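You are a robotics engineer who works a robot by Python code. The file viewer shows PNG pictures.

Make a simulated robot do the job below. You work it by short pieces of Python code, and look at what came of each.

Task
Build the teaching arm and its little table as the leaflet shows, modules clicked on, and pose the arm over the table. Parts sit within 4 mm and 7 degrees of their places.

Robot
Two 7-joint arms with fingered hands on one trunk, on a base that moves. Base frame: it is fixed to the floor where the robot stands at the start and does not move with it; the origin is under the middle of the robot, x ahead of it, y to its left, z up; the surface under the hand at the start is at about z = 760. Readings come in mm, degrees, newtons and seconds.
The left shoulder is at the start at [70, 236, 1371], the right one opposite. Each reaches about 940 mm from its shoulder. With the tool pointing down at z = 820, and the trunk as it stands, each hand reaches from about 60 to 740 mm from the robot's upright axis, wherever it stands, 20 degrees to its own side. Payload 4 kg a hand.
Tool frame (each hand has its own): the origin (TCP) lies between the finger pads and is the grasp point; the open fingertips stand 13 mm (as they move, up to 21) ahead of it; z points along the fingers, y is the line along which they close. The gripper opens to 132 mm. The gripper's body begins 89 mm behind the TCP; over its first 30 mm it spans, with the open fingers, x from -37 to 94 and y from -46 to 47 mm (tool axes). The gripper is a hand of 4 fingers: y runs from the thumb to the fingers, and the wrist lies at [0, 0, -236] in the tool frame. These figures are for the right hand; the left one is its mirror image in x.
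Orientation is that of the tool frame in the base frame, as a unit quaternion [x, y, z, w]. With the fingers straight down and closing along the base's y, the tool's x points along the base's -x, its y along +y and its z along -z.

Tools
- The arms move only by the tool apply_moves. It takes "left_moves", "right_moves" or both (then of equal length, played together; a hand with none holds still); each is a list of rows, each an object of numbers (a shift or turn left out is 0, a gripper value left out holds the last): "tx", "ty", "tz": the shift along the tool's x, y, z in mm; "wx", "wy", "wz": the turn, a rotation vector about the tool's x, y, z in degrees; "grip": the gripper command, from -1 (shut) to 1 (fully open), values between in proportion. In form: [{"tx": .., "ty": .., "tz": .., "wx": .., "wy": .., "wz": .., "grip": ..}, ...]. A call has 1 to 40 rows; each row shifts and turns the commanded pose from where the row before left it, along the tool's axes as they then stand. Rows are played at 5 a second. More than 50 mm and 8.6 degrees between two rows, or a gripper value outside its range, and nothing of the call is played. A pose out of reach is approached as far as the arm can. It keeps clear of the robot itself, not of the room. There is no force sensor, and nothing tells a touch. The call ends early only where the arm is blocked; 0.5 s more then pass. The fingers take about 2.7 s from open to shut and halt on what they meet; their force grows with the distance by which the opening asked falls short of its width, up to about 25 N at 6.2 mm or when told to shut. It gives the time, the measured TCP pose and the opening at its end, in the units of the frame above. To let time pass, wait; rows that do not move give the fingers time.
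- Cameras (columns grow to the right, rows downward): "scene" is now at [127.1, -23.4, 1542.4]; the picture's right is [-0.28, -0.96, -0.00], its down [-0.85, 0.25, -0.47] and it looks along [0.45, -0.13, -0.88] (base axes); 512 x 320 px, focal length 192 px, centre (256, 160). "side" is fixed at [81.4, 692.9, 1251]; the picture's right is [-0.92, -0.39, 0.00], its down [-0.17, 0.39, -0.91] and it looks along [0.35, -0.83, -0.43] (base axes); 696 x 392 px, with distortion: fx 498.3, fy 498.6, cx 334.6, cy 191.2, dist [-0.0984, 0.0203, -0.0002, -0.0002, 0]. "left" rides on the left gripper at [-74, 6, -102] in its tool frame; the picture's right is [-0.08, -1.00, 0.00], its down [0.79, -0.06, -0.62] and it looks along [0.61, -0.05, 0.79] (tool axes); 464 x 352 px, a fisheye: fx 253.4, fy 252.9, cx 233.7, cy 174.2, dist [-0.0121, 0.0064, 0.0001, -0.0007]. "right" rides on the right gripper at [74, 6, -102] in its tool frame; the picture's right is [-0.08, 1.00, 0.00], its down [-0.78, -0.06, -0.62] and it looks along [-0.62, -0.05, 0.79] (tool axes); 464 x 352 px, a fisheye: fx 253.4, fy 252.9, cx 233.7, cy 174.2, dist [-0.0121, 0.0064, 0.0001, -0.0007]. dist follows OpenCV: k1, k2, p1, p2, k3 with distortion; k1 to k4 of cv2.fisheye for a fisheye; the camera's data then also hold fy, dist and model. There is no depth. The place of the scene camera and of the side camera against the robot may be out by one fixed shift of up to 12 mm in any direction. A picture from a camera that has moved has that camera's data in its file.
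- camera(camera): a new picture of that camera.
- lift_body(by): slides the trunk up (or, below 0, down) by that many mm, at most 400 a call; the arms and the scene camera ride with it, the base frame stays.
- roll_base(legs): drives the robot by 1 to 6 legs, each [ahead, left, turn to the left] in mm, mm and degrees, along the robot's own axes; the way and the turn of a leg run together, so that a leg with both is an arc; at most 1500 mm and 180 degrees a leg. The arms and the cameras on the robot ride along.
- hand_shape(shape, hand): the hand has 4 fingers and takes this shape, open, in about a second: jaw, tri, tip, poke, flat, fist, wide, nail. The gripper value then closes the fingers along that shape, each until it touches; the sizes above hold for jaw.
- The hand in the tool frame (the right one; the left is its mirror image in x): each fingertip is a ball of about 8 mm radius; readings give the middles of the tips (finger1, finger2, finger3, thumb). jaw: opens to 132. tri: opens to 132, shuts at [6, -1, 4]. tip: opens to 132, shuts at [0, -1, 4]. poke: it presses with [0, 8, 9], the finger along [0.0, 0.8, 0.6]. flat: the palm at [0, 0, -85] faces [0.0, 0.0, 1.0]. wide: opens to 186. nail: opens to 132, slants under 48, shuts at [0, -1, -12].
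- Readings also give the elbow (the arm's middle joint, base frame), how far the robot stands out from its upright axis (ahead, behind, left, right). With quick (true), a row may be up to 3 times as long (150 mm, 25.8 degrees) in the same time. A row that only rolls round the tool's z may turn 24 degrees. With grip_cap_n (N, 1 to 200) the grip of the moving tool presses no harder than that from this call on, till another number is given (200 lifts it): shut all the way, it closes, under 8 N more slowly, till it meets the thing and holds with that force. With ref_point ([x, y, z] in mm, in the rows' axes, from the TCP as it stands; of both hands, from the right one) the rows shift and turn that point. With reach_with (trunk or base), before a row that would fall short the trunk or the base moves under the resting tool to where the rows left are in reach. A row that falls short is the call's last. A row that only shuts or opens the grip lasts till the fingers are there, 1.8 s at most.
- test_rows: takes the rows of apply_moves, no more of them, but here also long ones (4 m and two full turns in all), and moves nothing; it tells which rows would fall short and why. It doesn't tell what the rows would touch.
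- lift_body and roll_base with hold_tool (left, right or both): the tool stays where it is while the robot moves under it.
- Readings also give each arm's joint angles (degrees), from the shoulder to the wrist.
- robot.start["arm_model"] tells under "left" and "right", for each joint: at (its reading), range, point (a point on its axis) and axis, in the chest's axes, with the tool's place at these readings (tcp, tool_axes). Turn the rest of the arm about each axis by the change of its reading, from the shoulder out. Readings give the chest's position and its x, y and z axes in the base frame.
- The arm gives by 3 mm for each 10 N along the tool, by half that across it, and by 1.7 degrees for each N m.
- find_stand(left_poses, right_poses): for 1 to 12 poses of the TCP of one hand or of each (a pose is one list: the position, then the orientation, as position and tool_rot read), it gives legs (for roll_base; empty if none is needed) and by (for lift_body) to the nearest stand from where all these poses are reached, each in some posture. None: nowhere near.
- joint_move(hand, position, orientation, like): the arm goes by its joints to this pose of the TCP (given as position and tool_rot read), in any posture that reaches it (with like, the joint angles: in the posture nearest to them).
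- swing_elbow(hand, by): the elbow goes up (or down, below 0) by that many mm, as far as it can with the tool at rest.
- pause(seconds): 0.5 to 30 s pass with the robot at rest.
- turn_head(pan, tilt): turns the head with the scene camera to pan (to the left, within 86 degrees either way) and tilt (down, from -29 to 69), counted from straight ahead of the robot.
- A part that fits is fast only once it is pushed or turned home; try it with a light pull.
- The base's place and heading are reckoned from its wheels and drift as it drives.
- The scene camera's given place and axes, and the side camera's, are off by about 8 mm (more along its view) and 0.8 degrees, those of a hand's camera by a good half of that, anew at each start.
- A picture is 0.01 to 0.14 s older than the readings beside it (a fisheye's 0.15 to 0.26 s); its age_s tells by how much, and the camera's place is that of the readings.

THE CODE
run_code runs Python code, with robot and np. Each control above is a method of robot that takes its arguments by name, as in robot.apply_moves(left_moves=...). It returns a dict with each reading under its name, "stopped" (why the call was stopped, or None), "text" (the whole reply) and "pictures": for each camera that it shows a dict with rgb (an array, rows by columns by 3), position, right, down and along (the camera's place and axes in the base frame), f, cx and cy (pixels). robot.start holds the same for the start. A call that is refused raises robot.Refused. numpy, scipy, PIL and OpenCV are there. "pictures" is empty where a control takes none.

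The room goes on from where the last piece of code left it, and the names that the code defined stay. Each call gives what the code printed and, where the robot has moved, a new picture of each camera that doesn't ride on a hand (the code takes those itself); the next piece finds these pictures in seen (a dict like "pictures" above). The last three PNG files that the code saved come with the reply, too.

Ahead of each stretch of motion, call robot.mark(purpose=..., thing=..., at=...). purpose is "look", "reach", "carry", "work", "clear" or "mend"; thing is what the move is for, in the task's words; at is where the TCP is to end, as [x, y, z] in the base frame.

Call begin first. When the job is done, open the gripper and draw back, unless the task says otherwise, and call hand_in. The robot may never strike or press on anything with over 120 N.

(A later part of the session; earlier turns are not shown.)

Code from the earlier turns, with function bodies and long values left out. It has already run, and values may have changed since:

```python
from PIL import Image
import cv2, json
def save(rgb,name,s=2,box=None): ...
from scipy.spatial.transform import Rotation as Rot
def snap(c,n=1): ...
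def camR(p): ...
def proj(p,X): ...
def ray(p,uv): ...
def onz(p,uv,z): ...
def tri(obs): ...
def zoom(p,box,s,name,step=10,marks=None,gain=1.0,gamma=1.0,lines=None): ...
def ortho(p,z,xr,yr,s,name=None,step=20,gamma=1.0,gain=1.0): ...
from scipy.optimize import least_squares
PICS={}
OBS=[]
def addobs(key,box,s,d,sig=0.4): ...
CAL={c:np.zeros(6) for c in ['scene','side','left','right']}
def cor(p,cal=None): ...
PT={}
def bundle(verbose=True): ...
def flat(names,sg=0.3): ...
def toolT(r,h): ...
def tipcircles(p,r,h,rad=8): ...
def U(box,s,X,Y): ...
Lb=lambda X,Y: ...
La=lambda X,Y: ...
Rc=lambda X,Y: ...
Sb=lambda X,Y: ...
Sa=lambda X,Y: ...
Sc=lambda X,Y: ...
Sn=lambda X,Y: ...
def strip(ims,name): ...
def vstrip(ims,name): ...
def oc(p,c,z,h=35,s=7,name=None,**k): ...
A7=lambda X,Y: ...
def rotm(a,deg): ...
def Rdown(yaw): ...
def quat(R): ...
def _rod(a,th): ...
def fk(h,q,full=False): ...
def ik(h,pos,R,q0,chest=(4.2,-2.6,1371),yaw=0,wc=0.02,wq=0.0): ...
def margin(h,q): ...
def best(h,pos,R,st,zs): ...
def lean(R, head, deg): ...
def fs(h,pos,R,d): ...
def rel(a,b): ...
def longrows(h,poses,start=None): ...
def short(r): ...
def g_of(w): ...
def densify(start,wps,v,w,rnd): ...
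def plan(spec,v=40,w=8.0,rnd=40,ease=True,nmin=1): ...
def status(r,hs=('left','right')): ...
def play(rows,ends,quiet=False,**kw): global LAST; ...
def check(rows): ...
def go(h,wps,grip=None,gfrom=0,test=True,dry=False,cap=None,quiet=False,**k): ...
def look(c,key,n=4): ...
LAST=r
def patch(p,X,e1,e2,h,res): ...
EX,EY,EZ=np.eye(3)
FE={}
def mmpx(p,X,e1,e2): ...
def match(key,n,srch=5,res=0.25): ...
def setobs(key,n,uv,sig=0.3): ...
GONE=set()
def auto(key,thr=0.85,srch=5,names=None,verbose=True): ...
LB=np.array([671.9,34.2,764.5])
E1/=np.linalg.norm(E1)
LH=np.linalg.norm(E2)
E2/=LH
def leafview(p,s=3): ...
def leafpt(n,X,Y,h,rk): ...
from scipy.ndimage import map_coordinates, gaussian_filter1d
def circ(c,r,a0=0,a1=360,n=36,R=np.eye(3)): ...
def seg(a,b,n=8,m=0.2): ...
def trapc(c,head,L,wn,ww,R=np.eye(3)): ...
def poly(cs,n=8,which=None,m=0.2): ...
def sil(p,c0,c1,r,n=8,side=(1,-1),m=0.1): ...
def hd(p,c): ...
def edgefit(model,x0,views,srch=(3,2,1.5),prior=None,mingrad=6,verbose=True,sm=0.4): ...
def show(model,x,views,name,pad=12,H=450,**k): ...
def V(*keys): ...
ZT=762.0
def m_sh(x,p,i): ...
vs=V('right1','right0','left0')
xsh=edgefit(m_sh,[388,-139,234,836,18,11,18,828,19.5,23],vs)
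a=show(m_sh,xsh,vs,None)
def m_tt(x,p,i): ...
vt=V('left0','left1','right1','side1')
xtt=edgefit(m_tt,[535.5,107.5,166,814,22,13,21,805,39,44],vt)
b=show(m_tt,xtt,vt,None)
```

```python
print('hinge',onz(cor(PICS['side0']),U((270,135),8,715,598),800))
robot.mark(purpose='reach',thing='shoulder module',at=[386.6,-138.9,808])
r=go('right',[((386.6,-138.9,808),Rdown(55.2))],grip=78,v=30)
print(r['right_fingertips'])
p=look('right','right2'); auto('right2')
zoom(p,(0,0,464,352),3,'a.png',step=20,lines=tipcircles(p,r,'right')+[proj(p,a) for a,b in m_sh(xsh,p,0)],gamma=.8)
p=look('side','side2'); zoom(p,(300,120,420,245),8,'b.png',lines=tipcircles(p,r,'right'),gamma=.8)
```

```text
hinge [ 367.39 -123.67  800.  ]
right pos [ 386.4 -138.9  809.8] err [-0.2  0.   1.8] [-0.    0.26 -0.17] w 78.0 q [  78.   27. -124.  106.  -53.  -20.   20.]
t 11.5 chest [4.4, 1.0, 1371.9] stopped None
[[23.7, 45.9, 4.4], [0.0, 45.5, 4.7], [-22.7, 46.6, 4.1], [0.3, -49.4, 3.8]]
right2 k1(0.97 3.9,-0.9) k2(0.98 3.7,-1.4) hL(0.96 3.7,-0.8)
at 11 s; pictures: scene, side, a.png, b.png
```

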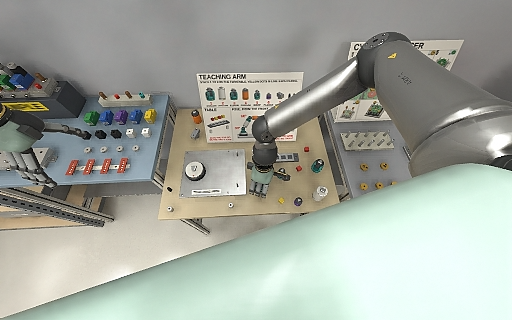

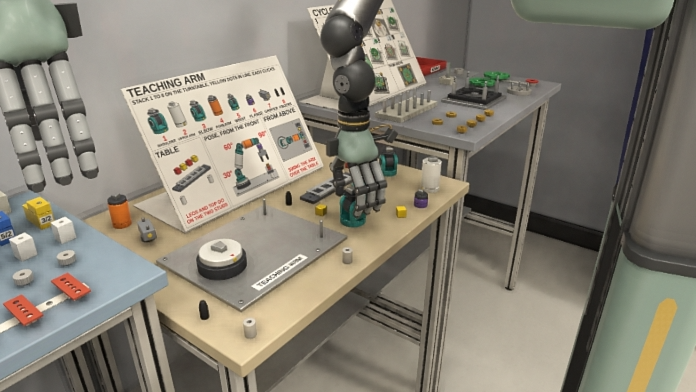

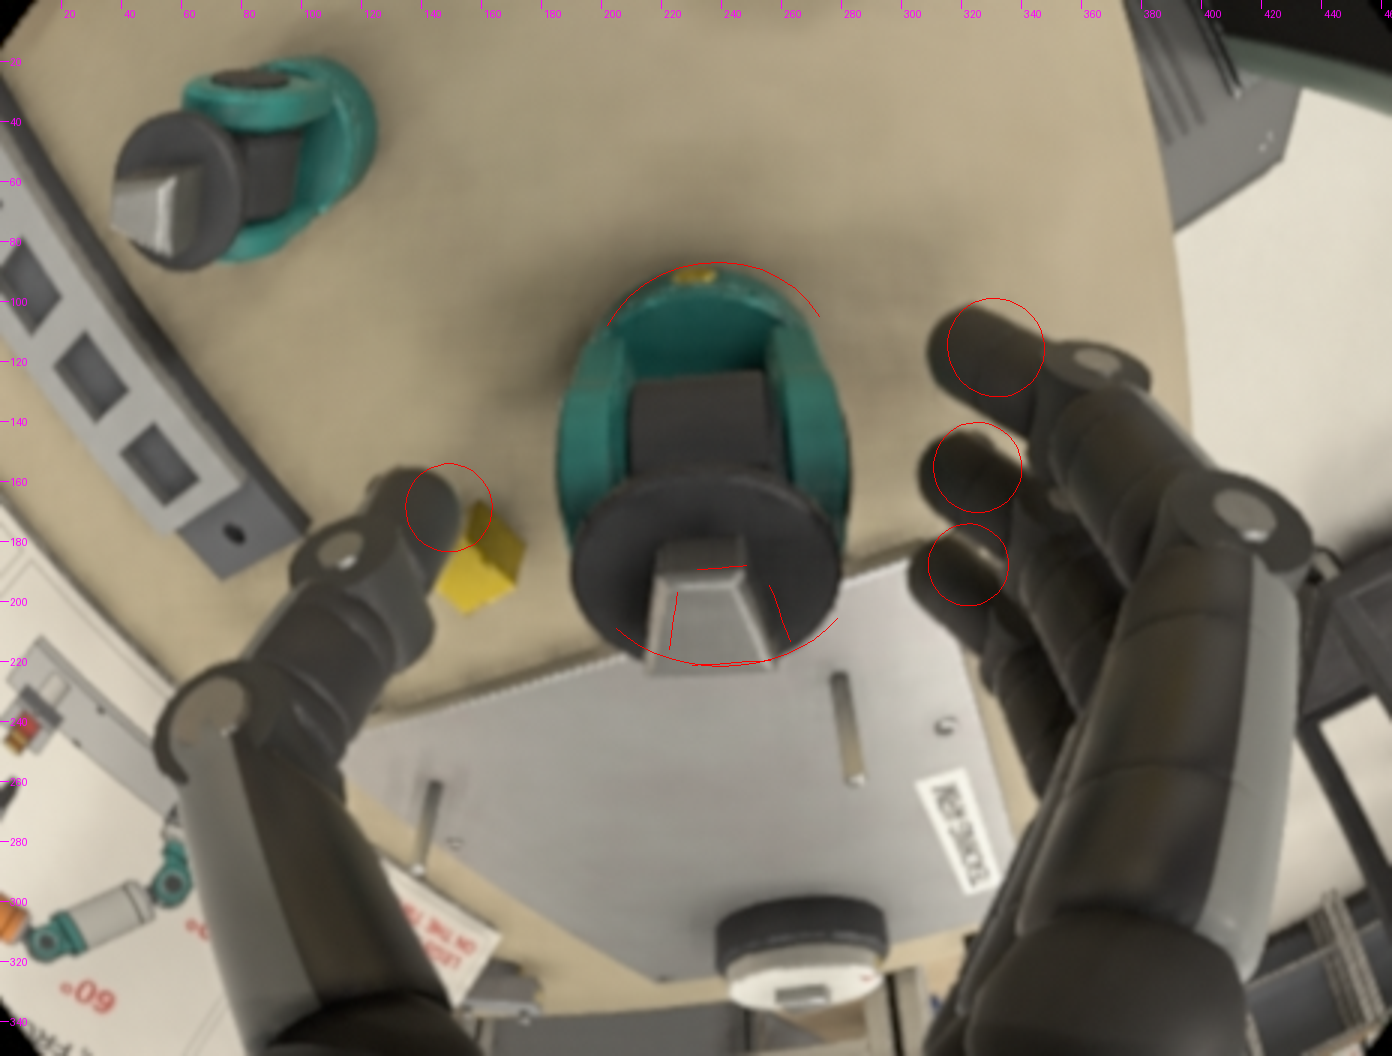

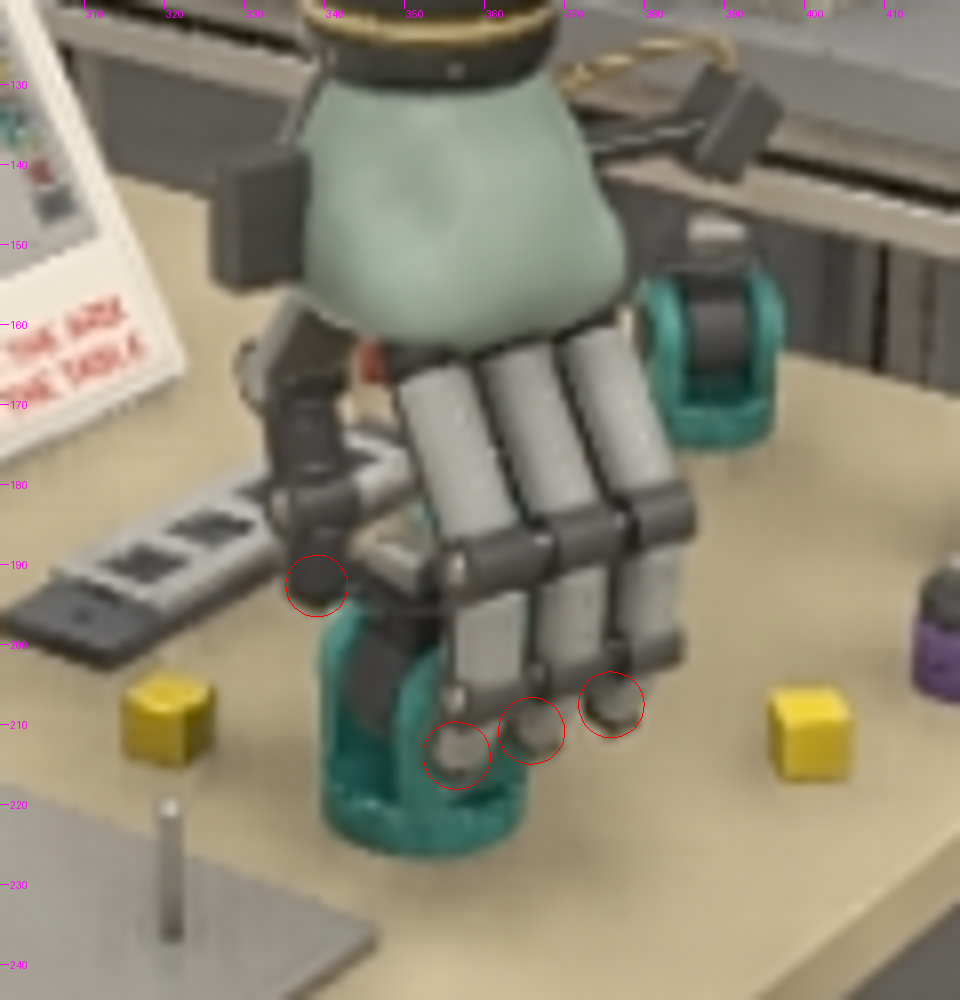

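```python
addobs('right2',(0,0),3,dict(stF=(856,777),stFb=(840,679),stB=(418,869),stBb=(435,787),sFR=(946,726),sBR=(455,843),y1=(478,577),tri=(866,978)),0.6)
bundle(False); auto('right2',0.85); bundle(False); print(CAL)
for k in ('right0','right1','right2','left0','left1','side0'):
    print(k,np.round([np.linalg.norm(proj(cor(PICS[k]),PT[o[1]])[0]-o[2]) for o in OBS if o[0]==k],1))
print({n:PT[n] for n in('stF','stB','tri','legM','y1','k1')})
ZT=PT['y1'][2]-18
vs=V('right1','right0','left0','right2')
def m_sh(x,p,i):
    cx,cy,h,zp,L,wn,ww,zd,rd,rb=x
    a=hd(p,(cx,cy,0))
    o=[circ((cx,cy,ZT+1),rb,a-45,a+45,14)]
    if i==3: return o+[circ((cx,cy,zd),rd,a+95,a+140,10),circ((cx,cy,zd),rd,a-140,a-95,10)]+poly(trapc((cx,cy,zp),h,L,wn,ww),which=[2])
    if i!=1: o+=[circ((cx,cy,zd),rd,a+120,a+240,16)]
    return o+poly(trapc((cx,cy,zp),h,L,wn,ww))
xsh=edgefit(m_sh,xsh,vs); a=show(m_sh,xsh,vs,None)
vt=V('left0','left1','right1','side1'); xtt=edgefit(m_tt,xtt,vt)
p=cor(PICS['right2'])
b=zoom(p,(110,70,360,240),5,None,lines=tipcircles(p,LAST,'right'),gamma=.8); vstrip([a,b],'a.png')
```

```text
right2 k1(0.98 0.5,-0.2) k2(0.98 0.4,-0.3) hL(0.95 0.5,-0.3)
{'scene': array([ 5.38,  2.71,  7.15, -0.04,  1.41,  1.62]), 'side': array([-1.58, -1.37,  1.17, -0.24,  0.75,  0.85]), 'left': array([ 5.36,  2.53,  0.77, -0.5 , -0.4 ,  1.06]), 'right': array([ 0.54, -3.77, -2.23, -0.51, -0.64,  0.71])}
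right0 [0.8 0.5 0.4 0.2 0.3 0.4 0.3 0.5 0.2 0.2 0.2 0.3 0.3 0.5 0.3 0.5 0.1 0.1 0.2 0.1 0.  0.1]
right1 [0.4 0.5 0.1 0.1 0.5 0.4 0.1 0.4 0.7 0.1 1.2 0.4 0.4 0.6 0.7 0.3 0.4 0.5 0.3 0.5 0.6 0.1 0.  0.1 0.  0.1 0.2 0.  0.1 0. ]
right2 [1.8 1.7 1.4 2.1 1.2 0.8 1.9 0.9 0.4 0.4 0.5]
left0 [0.2 0.1 0.6 0.2 0.6 0.4 0.2 0.1 0.2 0.2 0.4 0.1 0.5 0.3 0.5 0.2 0.1 0.4 0.2 0.6 0.5 0.1 0.1 0.1 0.3]
left1 [0.2 0.2 0.4 0.2 0.8 0.2 0.6 1.3 0.5 0.8 2.  1.2 0.9 0.6 0.4 1. ]
side0 [0.2 0.6 0.2 0.1 0.5 0.1 0.1 0.3 0.1 0.4 0.1 0.3 0.2 0.3 0.2 0.2 0.2 0.2 0.2 0.5 0.4 0.5 0.5 0.1 0.1 0.1 0.  0.1 0.1 0.1 0.  0.1 0. ]
{'stF': array([413.37, -47.65, 807.82]), 'stB': array([555.72, -87.33, 808.  ]), 'tri': array([503.82, 112.82, 807.61]), 'legM': array([342.88,   0.31, 788.61]), 'y1': array([ 455.57, -145.  ,  782.67]), 'k1': array([ 497.15, -222.89,  779.35])}
[ 384.47 -140.6   234.38  839.35   19.05   10.57   19.39  832.55   19.21   25.66] med res px 0.19 n 189
[532.56 104.99 164.7  815.56  20.07  11.37  21.22 807.16  35.26  41.4 ] med res px 0.21 n 275
at 11 s; pictures: a.png
```

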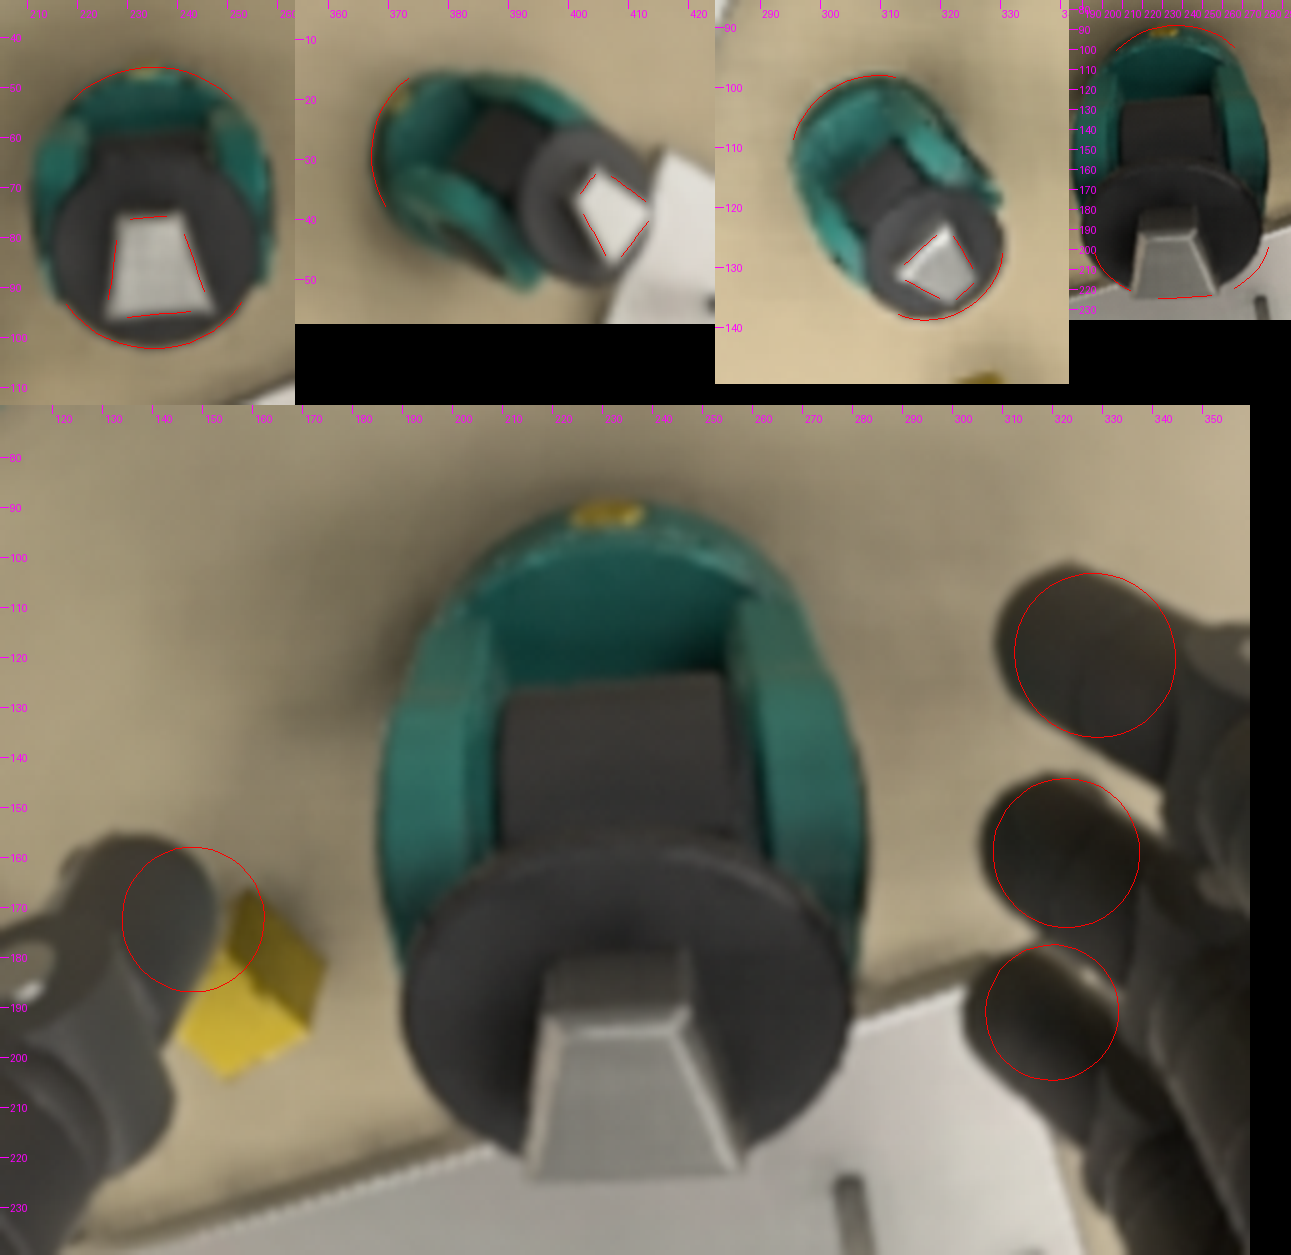

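```python
old=PICS['right2']
qs=[robot.camera(camera='right') for i in range(3)]
print(qs[0]['text']); print(qs[0]['taken'])
print(old['position'],old['along'].tolist(),old['right'].tolist())
for q in qs:
    p=q['pictures']['right']; print(p['position'],p['along'].tolist(),p['right'].tolist(),p['age_s'],cv2.phaseCorrelate(old['rgb'].mean(2),p['rgb'].astype(float).mean(2)))
for o in OBS:
    if o[0]=='right2': print(o[1],proj(cor(old),PT[o[1]])[0]-o[2])
t,R=toolT(LAST,'right'); print(R.T@(old['position']-t),(R.T@camR(old)).T.round(4).tolist())
for k,r in(('right0',robot.start),('right1',PICS['right1']['rd'])):
    t,R=toolT(r,'right'); print(R.T@(PICS[k]['position']-t),(R.T@camR(PICS[k])).T.round(4).tolist())
print(LAST['text'])
```

```text
taken

[ 340.7 -197.   911.8] [0.3888, 0.4769, -0.7884] [-0.7734, 0.6339, 0.0021]
[ 340.7 -197.   911.8] [0.3888, 0.4769, -0.7884] [-0.7734, 0.6339, 0.0021] 0.221 ((-0.008310156008292324, 0.007177693465990842), 0.9919715946589314)
[ 340.7 -197.   911.8] [0.3888, 0.4769, -0.7884] [-0.7734, 0.6339, 0.0021] 0.221 ((-0.0039277010005491775, 0.0007214861780084902), 0.9899839787291328)
[ 340.7 -197.   911.8] [0.3888, 0.4769, -0.7884] [-0.7734, 0.6339, 0.0021] 0.221 ((-0.0012313511299737456, 0.00626508053693442), 0.987339062980607)
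stF [1.8  0.26]
stFb [ 1.3  -1.11]
stB [ 0.83 -1.14]
stBb [ 1.5  -1.48]
sFR [ 1.16 -0.16]
sBR [ 0.5  -0.68]
y1 [-1.85  0.09]
tri [ 0.76 -0.4 ]
k1 [ 0.39 -0.21]
k2 [ 0.4  -0.17]
hL [ 0.46 -0.11]
[  74.07    4.51 -101.79] [[-0.0761, 0.9971, 0.0013], [-0.7843, -0.059, -0.6175], [-0.6157, -0.0481, 0.7865]]
[  73.31    5.1  -103.15] [[-0.0786, 0.9969, -0.0006], [-0.7839, -0.0622, -0.6177], [-0.6159, -0.0481, 0.7864]]
[  74.08    7.23 -102.41] [[-0.0779, 0.997, 0.0004], [-0.7868, -0.0612, -0.6142], [-0.6123, -0.0482, 0.7892]]
time: 11.5
left_position: [517.2, 383.2, 1081.8]
left_tool_rot: [-0.501, 0.866, -0.002, -0.002]
left_gripper_width: 132.1
left_shape: jaw
left_fingertips: [[-23.2, 74.4, 4.3], [-0.6, 73.9, 5.3], [22.7, 74.5, 4.8], [-0.1, -75.9, 4.5]]
left_joint angles: [118.0, 56.8, -125.5, 100.3, -75.6, 12.7, -79.5]
left_elbow: [262.4, 514.9, 1456.9]
right_position: [386.4, -138.9, 809.8]
right_tool_rot: [-0.462, 0.887, 0.001, -0.002]
right_gripper_width: 78.0
right_shape: jaw
right_fingertips: [[23.7, 45.9, 4.4], [0.0, 45.5, 4.7], [-22.7, 46.6, 4.1], [0.3, -49.4, 3.8]]
right_joint angles: [77.9, 27.3, -124.5, 105.6, -53.2, -20.5, 19.8]
right_elbow: [380.0, -372.1, 1288.9]
right joints allow a turn about the tool's z of: [160.0, -200.0]
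trunk travel left (down, up): [-850.0, 90.0]
robot x, y, heading: [-0.5, -0.7, -0.0]
stands out: [598.0, 288.0, 595.0, 448.0]
chest position: [4.4, 1.0, 1371.9]
chest axes: [[1.0, 0.0, -0.0035], [0.0, 1.0, -0.0009], [0.0035, 0.0009, 1.0]]
head pan, tilt: [-16.5, 62.0]
at 11 s; pictures: none, as the robot has not moved
```

```python
import copy
PICS['right0']['rd']=robot.start; PICS['left0']['rd']=robot.start
for k in PICS:
    if 'given' not in PICS[k]: PICS[k]['given']=(PICS[k]['position'].copy(),camR(PICS[k]))
MOUNT={}
for h,sx in(('right',1),('left',-1)):
    ps=[];Rs=[]
    for k,p in PICS.items():
        if p['name']==h:
            t,R=toolT(p['rd'],h); ps.append(R.T@(p['given'][0]-t)); Rs.append(R.T@p['given'][1])
    MOUNT[h]=(np.mean(ps,0),Rot.from_matrix(Rs).mean().as_matrix()); print(h,np.array(ps))
def setpose(p,a):
    h=p['name']
    if h not in MOUNT: return
    t,R=toolT(p['rd'],h); P1=t+R@MOUNT[h][0]; R1=R@MOUNT[h][1]; P0,R0=p['given']
    p['position']=P0+(P1-P0)*a; RR=R0@Rot.from_rotvec(Rot.from_matrix(R0.T@R1).as_rotvec()*a).as_matrix(); p['right'],p['down'],p['along']=RR.T
for a in(0,1,0.5):
    for p in PICS.values(): setpose(p,a)
    bundle(False)
    print(a,{k:round(float(np.sqrt(np.mean([np.sum((proj(cor(PICS[k]),PT[o[1]])[0]-o[2])**2) for o in OBS if o[0]==k]))),2) for k in('right0','right1','right2','left0','left1','side0')},CAL['right'],CAL['left'],PT['y1'],PT['tri'])
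```

```text
right [[  73.31    5.1  -103.15]
 [  74.08    7.23 -102.41]
 [  74.07    4.51 -101.79]]
left [[ -74.39    6.51 -102.84]
 [ -73.59    3.72 -101.21]]
0 {'right0': 0.34, 'right1': 0.43, 'right2': 1.33, 'left0': 0.32, 'left1': 0.86, 'side0': 0.28} [ 0.54 -3.77 -2.23 -0.51 -0.64  0.71] [ 5.36  2.53  0.77 -0.5  -0.4   1.06] [ 455.57 -145.    782.67] [503.82 112.82 807.61]
1 {'right0': 0.2, 'right1': 0.32, 'right2': 1.08, 'left0': 0.32, 'left1': 0.78, 'side0': 0.28} [ 2.89 -0.54  0.31 -0.25 -0.01  0.54] [-2.2   3.92  2.86 -0.33 -0.01  0.35] [ 455.47 -138.86  781.45] [500.21 118.06 808.31]
0.5 {'right0': 0.24, 'right1': 0.35, 'right2': 1.08, 'left0': 0.3, 'left1': 0.81, 'side0': 0.26} [ 1.77 -2.19 -0.9  -0.38 -0.33  0.62] [ 1.5   3.19  1.92 -0.41 -0.2   0.71] [ 455.5  -141.92  782.  ] [502.   115.45 807.87]
at 11 s; pictures: none, as the robot has not moved
```

```python
from scipy.sparse import lil_matrix
BLEND=0.65
for p in PICS.values(): setpose(p,BLEND)
for k,p in PICS.items(): p['key']=k
DEL={}
def cor(p,cal=None,dl=None):
    if p.get('cor'): p=p['raw']
    v=(cal or CAL)[p['name']]+(DEL if dl is None else dl).get(p.get('key'),0); R=camR(p); q=dict(p)
    q['position']=p['position']+R@v[:3]; R2=R@cv2.Rodrigues(np.radians(v[3:]))[0]
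    q['right'],q['down'],q['along']=R2.T; q['cor']=True; q['raw']=p
    return q
def look(c,key,n=4):
    p=snap(c,n); p['rd']={k:v for k,v in LAST.items() if k not in('pictures','text')}; p['key']=key
    p['given']=(p['position'].copy(),camR(p)); setpose(p,BLEND); PICS[key]=p; return cor(p)
SD=np.array([.6,.6,.6,.1,.1,.1])
SDK={}
FLAT=[(['sFL','sFR','sBL','sBR'],.3),(['pFL','pFR','pBL','pBR','stFb','stBb'],.6),(['stF','stB'],.3),(['legL','legM'],.3),(['y1','y2','r1','r2'],.3),(['k1','k2','k3','k4'],.2),(['hL','hR'],.3)]
TIPOBS=[]  # (key, tool point, uv, sigma)
def bundle(verbose=True,keys=None):
    keys=keys or sorted({o[0] for o in OBS}); OB=[o for o in OBS if o[0] in keys]
    names=sorted({o[1] for o in OB}); names=[n for n in names if sum(o[1]==n for o in OB)>=2]
    for n in names:
        if n not in PT: PT[n]=tri([(cor(PICS[o[0]]),o[2]) for o in OB if o[1]==n])[0]
    cams=list(CAL); dk=[k for k in keys if PICS[k]['name']!='side']
    ic={c:6*i for i,c in enumerate(cams)}; idl={k:24+6*i for i,k in enumerate(dk)}; n0=24+6*len(dk); ip={n:n0+3*i for i,n in enumerate(names)}
    x=np.concatenate([CAL[c] for c in cams]+[DEL.get(k,np.zeros(6)) for k in dk]+[PT[n] for n in names]); N=len(x)
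    for it in range(8):
        H=np.zeros((N,N)); g=np.zeros(N)
        def add(r,J):
            nonlocal H,g
            H+=J.T@J; g+=J.T@r
        for k in keys:
            ob=[o for o in OB if o[0]==k and o[1] in ip]
            if not ob: continue
            p=PICS[k]; c=p['name']; v=x[ic[c]:ic[c]+6]+(x[idl[k]:idl[k]+6] if k in idl else 0)
            X=np.array([x[ip[o[1]]:ip[o[1]]+3] for o in ob]); uv=np.array([o[2] for o in ob]); sg=np.array([o[3] for o in ob])
            F=lambda v,X:proj(cor(p,{c:v},{}),X)
            u0=F(v,X); r=(u0-uv)/sg[:,None]; w=1/np.sqrt(1+(r**2).sum(1)/6)/sg
            J=np.zeros((len(ob),2,N))
            for j in range(6):
                d=(F(v+np.eye(6)[j]*1e-2,X)-u0)/1e-2; J[:,:,ic[c]+j]=d
                if k in idl: J[:,:,idl[k]+j]=d
            for j in range(3):
                d=(F(v,X+np.eye(3)[j]*1e-2)-u0)/1e-2
                for i,o in enumerate(ob): J[i,:,ip[o[1]]+j]=d[i]
            add(((u0-uv)*w[:,None]).ravel(),(J*w[:,None,None]).reshape(-1,N))
        for h,Xt,uv,sg in TIPOBS:
            p=dict(PICS[h+'0']); p['position']=MOUNT[h][0]; p['right'],p['down'],p['along']=MOUNT[h][1].T
            v=x[ic[h]:ic[h]+6]; F=lambda v:proj(cor(p,{h:v},{}),Xt)[0]; J=np.zeros((2,N))
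            for j in range(6): J[:,ic[h]+j]=(F(v+np.eye(6)[j]*1e-2)-F(v))/1e-2
            add((F(v)-uv)/sg,J/sg)
        pr=np.zeros(N)
        for c in cams: pr[ic[c]:ic[c]+6]=1/(np.array([3,3,4,.5,.5,.5]) if c in('left','right') else np.array([10,10,12,.8,.8,.8]))**2
        for k in dk: pr[idl[k]:idl[k]+6]=1/SDK.get(k,SD)**2
        H+=np.diag(pr); g+=pr*x
        for ns,sg in FLAT:
            ii=[ip[n]+2 for n in ns if n in ip]
            if len(ii)<2: continue
            J=np.zeros((len(ii),N)); J[:,ii]=(np.eye(len(ii))-1/len(ii))/sg; add(J@x,J)
        for a,b in(('stF','stFb'),('stB','stBb')):
            J=np.zeros((2,N)); J[0,ip[a]]=J[1,ip[a]+1]=1/.3; J[0,ip[b]]=J[1,ip[b]+1]=-1/.3; add(J@x,J)
        dx=-np.linalg.solve(H+1e-6*np.eye(N),g); x=x+dx
        if np.abs(dx).max()<.01: break
    sd=np.sqrt(np.diag(np.linalg.inv(H+1e-6*np.eye(N))))
    for c in cams: CAL[c]=x[ic[c]:ic[c]+6].copy()
    for k in dk: DEL[k]=x[idl[k]:idl[k]+6].copy()
    for n in names: PT[n]=x[ip[n]:ip[n]+3].copy()
    if verbose:
        for c in cams: print(c,CAL[c],'+-',sd[ic[c]:ic[c]+6])
        for k in keys[-40:]:
            e=[np.linalg.norm(proj(cor(PICS[k]),PT[o[1]])[0]-o[2]) for o in OB if o[0]==k and o[1] in ip]
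            if verbose>1 or np.median(e)>.5: print(k,len(e),'med %.2f max %.2f'%(np.median(e),max(e)),DEL.get(k))
        print({n:PT[n].round(1).tolist() for n in('stF','stB','tri','y1')},sd[ip['tri']:ip['tri']+3])
# finger tip centres seen in the hand pictures
TIPOBS[:]=[('right',np.array([23,46,4.5]),U((110,70),5,1077,645-405),1.5),('right',np.array([0,46,4.5]),U((110,70),5,1053,848-405),1.5),('right',np.array([-23,46,4.5]),U((110,70),5,1030,1022-405),1.5)]
bundle(2)
for h,n in(('left','a.png'),('right','b.png')):
    p=cor(PICS[h+'1']); zoom(p,(40,80,420,210),4,n,lines=tipcircles(p,p['rd'],h),gamma=0.7)
```

```text
scene [ 5.18  4.37 10.16 -0.11  1.05  1.09] +- [4.61 5.77 2.34 0.39 0.32 0.19]
side [ 7.43 -0.21 -0.77 -0.5   0.09  0.55] +- [2.57 2.46 2.51 0.11 0.16 0.12]
left [-1.42 -0.34  3.85 -0.5  -0.02  0.37] +- [1.52 1.48 1.5  0.14 0.15 0.15]
right [ 1.6  -3.35  2.79 -0.37 -0.02  0.43] +- [0.61 0.52 1.38 0.12 0.14 0.13]
left0 25 med 0.21 max 0.60 [ 0.01  0.16 -0.16 -0.07  0.04  0.03]
left1 16 med 0.60 max 2.11 [-0.06 -0.18  0.24  0.05 -0.04 -0.01]
right0 22 med 0.11 max 0.45 [ 0.11  0.34 -0.14 -0.03 -0.01  0.05]
right1 30 med 0.13 max 0.85 [-0.15 -0.09 -0.01 -0.03 -0.03 -0.02]
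right2 11 med 0.31 max 3.82 [ 0.15 -0.12  0.12  0.02  0.05 -0.01]
scene0 26 med 0.18 max 0.50 [ 0.02  0.02  0.03 -0.    0.02  0.02]
side0 33 med 0.13 max 0.63 None
side1 9 med 0.04 max 0.13 None
{'stF': [412.9, -42.9, 803.7], 'stB': [556.0, -81.0, 803.7], 'tri': [501.4, 118.2, 804.0], 'y1': [456.7, -140.2, 777.8]} [0.92 1.23 1.43]
at 11 s; pictures: a.png, b.png
```

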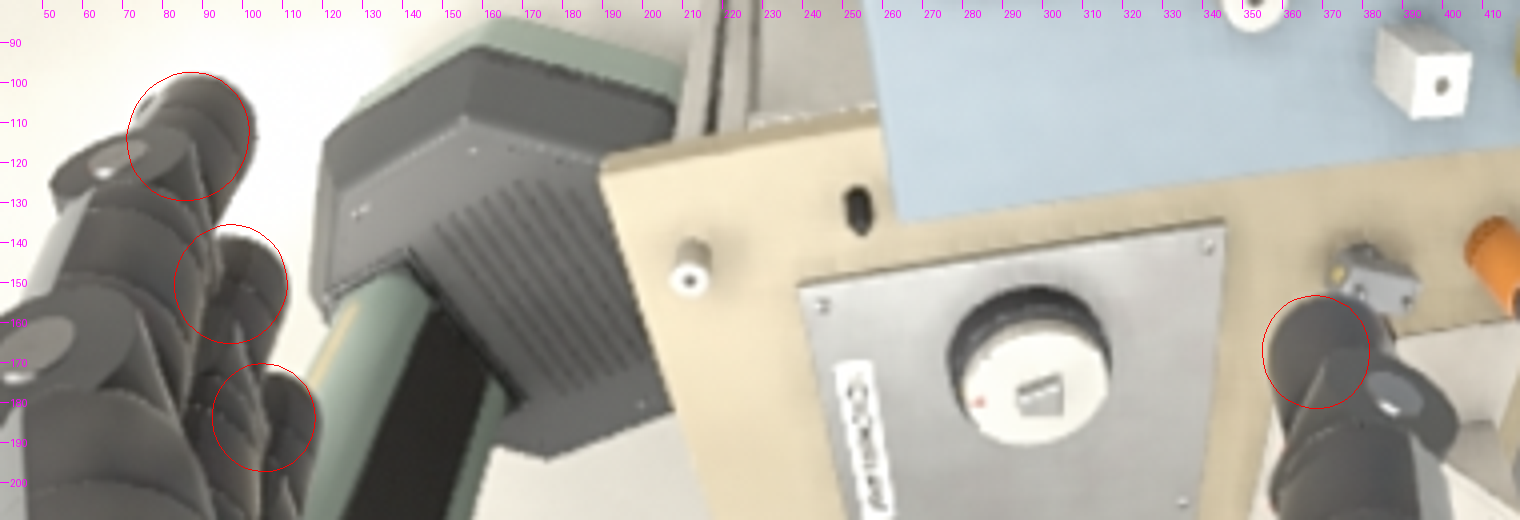

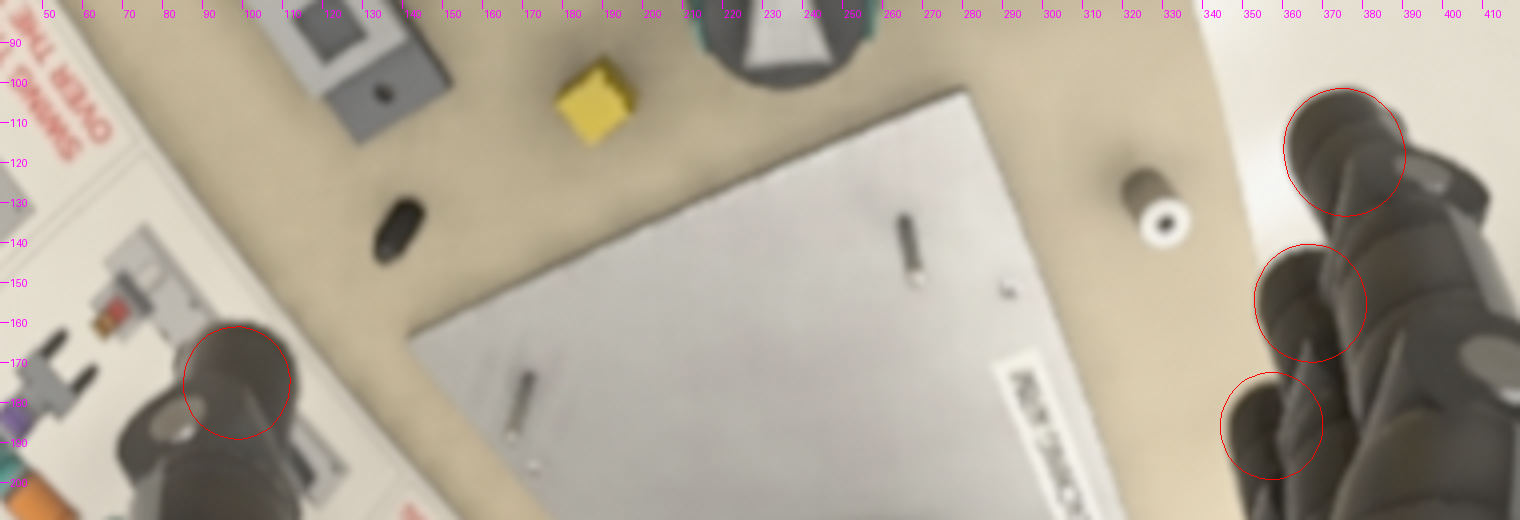

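```python
OBS[:]=[o for o in OBS if not(o[0]=='right2' and o[1]=='y1') and not(o[0]=='left1' and o[1] in('stB','y1'))]
p=cor(PICS['left1']); t,R=toolT(p['rd'],'left')
for f,nom in zip(p['rd']['left_fingertips'],[(-23,74,5),(0,74,5),(23,74,5),(0,-76,4)]):
    TIPOBS.append(('left',np.array(nom,float),proj(p,t+R@np.array(f))[0]+[1.2,0.3],2.0))
bundle()
ZT=760.
vs=V('right1','right0','left0','right2')
xsh[:2]=[386,-136.5]; xsh[3]=834.5; xsh[7]=826
xsh=edgefit(m_sh,xsh,vs); a=show(m_sh,xsh,vs,'a.png')
xtt[:2]=[531,110]; xtt[3]=812; xtt[7]=803.5
vt=V('left0','left1','right1','side1'); xtt=edgefit(m_tt,xtt,vt)
def toolOf(p):
    # tool pose implied by a (corrected) hand picture
    h=p['name']; v=CAL[h]; Pm=MOUNT[h][0]+MOUNT[h][1]@v[:3]; Rm=MOUNT[h][1]@cv2.Rodrigues(np.radians(v[3:]))[0]
    R=camR(p)@Rm.T; return p['position']-R@Pm,R
t,R=toolOf(vs[3]); print(t,R.T@(np.array([xsh[0],xsh[1],803])-t))
```

```text
scene [ 4.94  4.31 10.5  -0.13  1.06  1.08] +- [4.59 5.75 2.05 0.39 0.32 0.18]
side [ 7.1   0.45 -0.6  -0.49  0.1   0.54] +- [2.3  2.23 2.   0.11 0.14 0.12]
left [-1.42 -0.46  4.28 -0.46 -0.03  0.37] +- [0.85 0.63 0.97 0.13 0.13 0.14]
right [ 1.76 -3.38  3.13 -0.36 -0.04  0.43] +- [0.56 0.5  0.99 0.11 0.13 0.12]
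left1 14 med 0.53 max 1.00 [-0.05 -0.17  0.27  0.06 -0.04 -0.02]
{'stF': [412.9, -42.9, 803.4], 'stB': [556.0, -81.0, 803.4], 'tri': [501.4, 118.3, 803.6], 'y1': [456.9, -140.5, 777.7]} [0.78 0.84 0.99]
[ 385.55 -136.69  235.04  835.02   19.16   10.69   19.12  825.5    20.21   25.6 ] med res px 0.14 n 205
[530.36 110.83 164.67 811.33  21.32  11.85  21.11 802.95  35.31  40.95] med res px 0.23 n 277
[ 386.41 -139.04  809.39] [-1.45  2.02  6.4 ]
at 11 s; pictures: a.png
```

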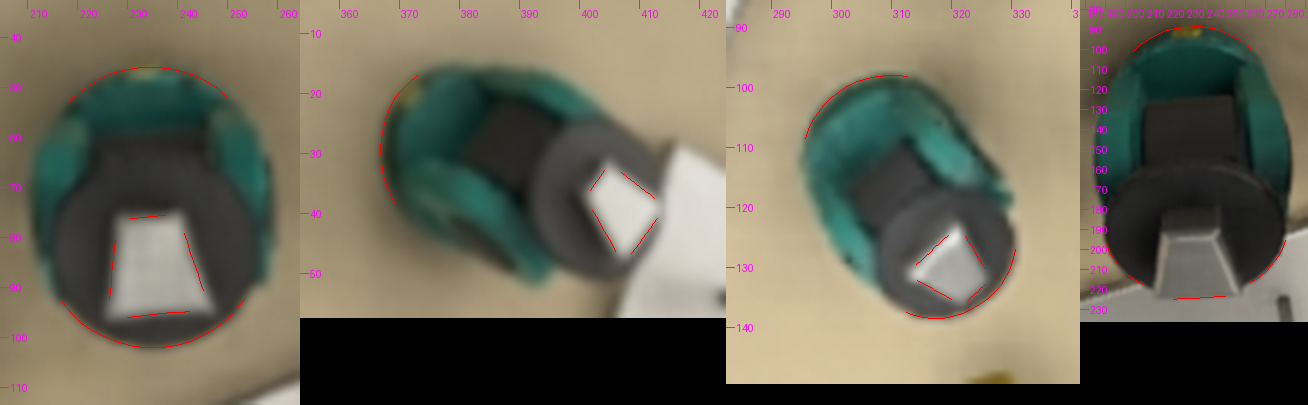

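```python
def grip(h,w,cap=None,quiet=False):
    global LAST
    kw={'grip_cap_n':cap} if cap else {}
    r=robot.apply_moves(**{h+'_moves':[{'grip':g_of(w)}]},**kw); LAST=r
    if not quiet: status(r,[h]); print(r[h+'_fingertips'])
    return r
r=go('right',[((385.8,-136.7,800.5),Rdown(55.1))],grip=62)
r=grip('right',0)
p=look('right','right3')
zoom(p,(110,50,360,260),5,'a.png',lines=tipcircles(p,r,'right')+[proj(p,a) for a,b in m_sh(xsh,p,3)],gamma=.8)
```

```text
right pos [ 385.2 -136.3  801.5] err [-0.6  0.4  1. ] [-0.    0.26 -0.07] w 67.0 q [  77.   27. -125.  104.  -53.  -21.   19.]
t 12.2 chest [4.5, 1.1, 1371.9] stopped None
right pos [ 386.4 -136.4  799.2] err [ 0.6  0.3 -1.3] [-0.    0.26 -0.07] w 39.7 q [  77.   27. -125.  104.  -53.  -21.   19.]
t 14.0 chest [4.5, 1.0, 1371.8] stopped None
[[22.7, 23.9, 5.4], [0.2, 27.5, 4.1], [-22.8, 25.6, 5.0], [-0.1, -30.2, 3.6]]
at 14 s; pictures: scene, side, a.png
```

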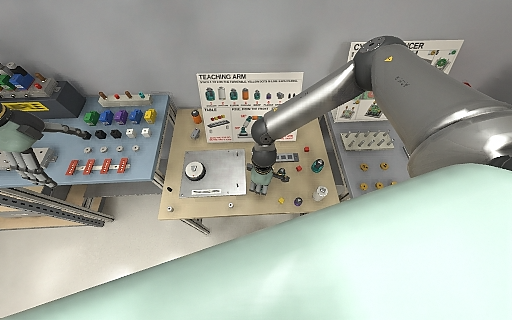

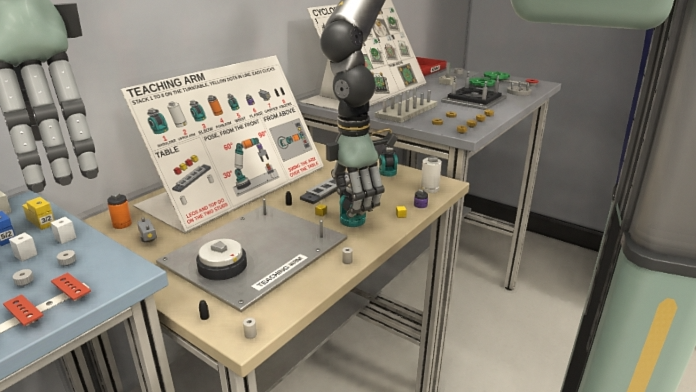

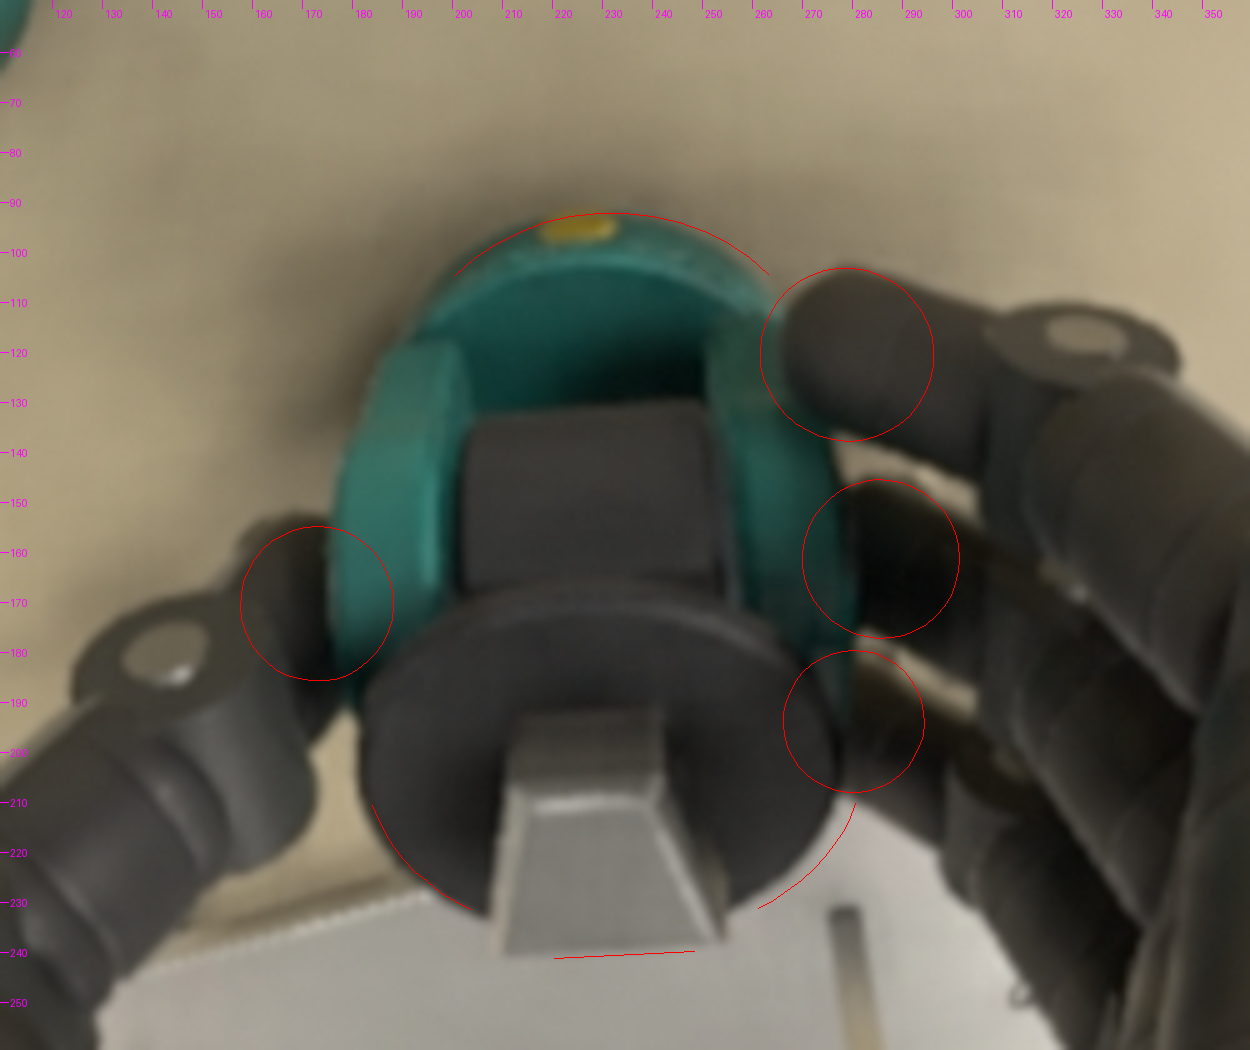

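```python
TT=np.array([530.4,110.8]); HT=164.7
Rp=Rdown(HT-180)
off=Rp@np.array([0,-1.5,0])
tgt=np.array([TT[0]-off[0],TT[1]-off[1],800.5+43+24])
robot.mark(purpose='carry',thing='shoulder module',at=[float(tgt[0]),float(tgt[1]),843.5])
r=go('right',[((385.8,-136.7,890),Rdown(55.1)),((tgt[0],tgt[1],900),Rp),(tgt,Rp)],v=35,rnd=30)
print(r['right_fingertips'])
p=look('right','right4'); s=look('side','side4',6)
auto('right4')
zoom(p,(0,0,464,352),3,'a.png',step=20,lines=[proj(p,a) for a,b in m_tt(xtt,p,3)],gamma=.8)
zoom(s,(160,150,280,290),8,'b.png',gamma=.8)
```

```text
right pos [531.3 111.4 866.2] err [ 0.5  -0.85 -1.3 ] [0.   0.   0.01] w 38.7 q [  75.  -16. -108.   46.  -70.   -1.   79.]
t 17.7 chest [5.3, 2.4, 1372.3] stopped None
[[23.3, 21.2, 4.0], [0.2, 27.5, 4.1], [-23.0, 25.2, 4.7], [0.2, -28.9, 2.8]]
right4 hL(0.96 0.5,0.9) Lsw(0.95 -1.9,-0.4) L90(0.95 -0.2,-0.9) Lgr(0.98 -0.2,-0.5) Lfo(0.99 0.1,-0.6) Ltt(0.92 -0.8,-0.8) Lcu(0.99 -0.3,-0.5)
at 18 s; pictures: scene, side, a.png, b.png
```

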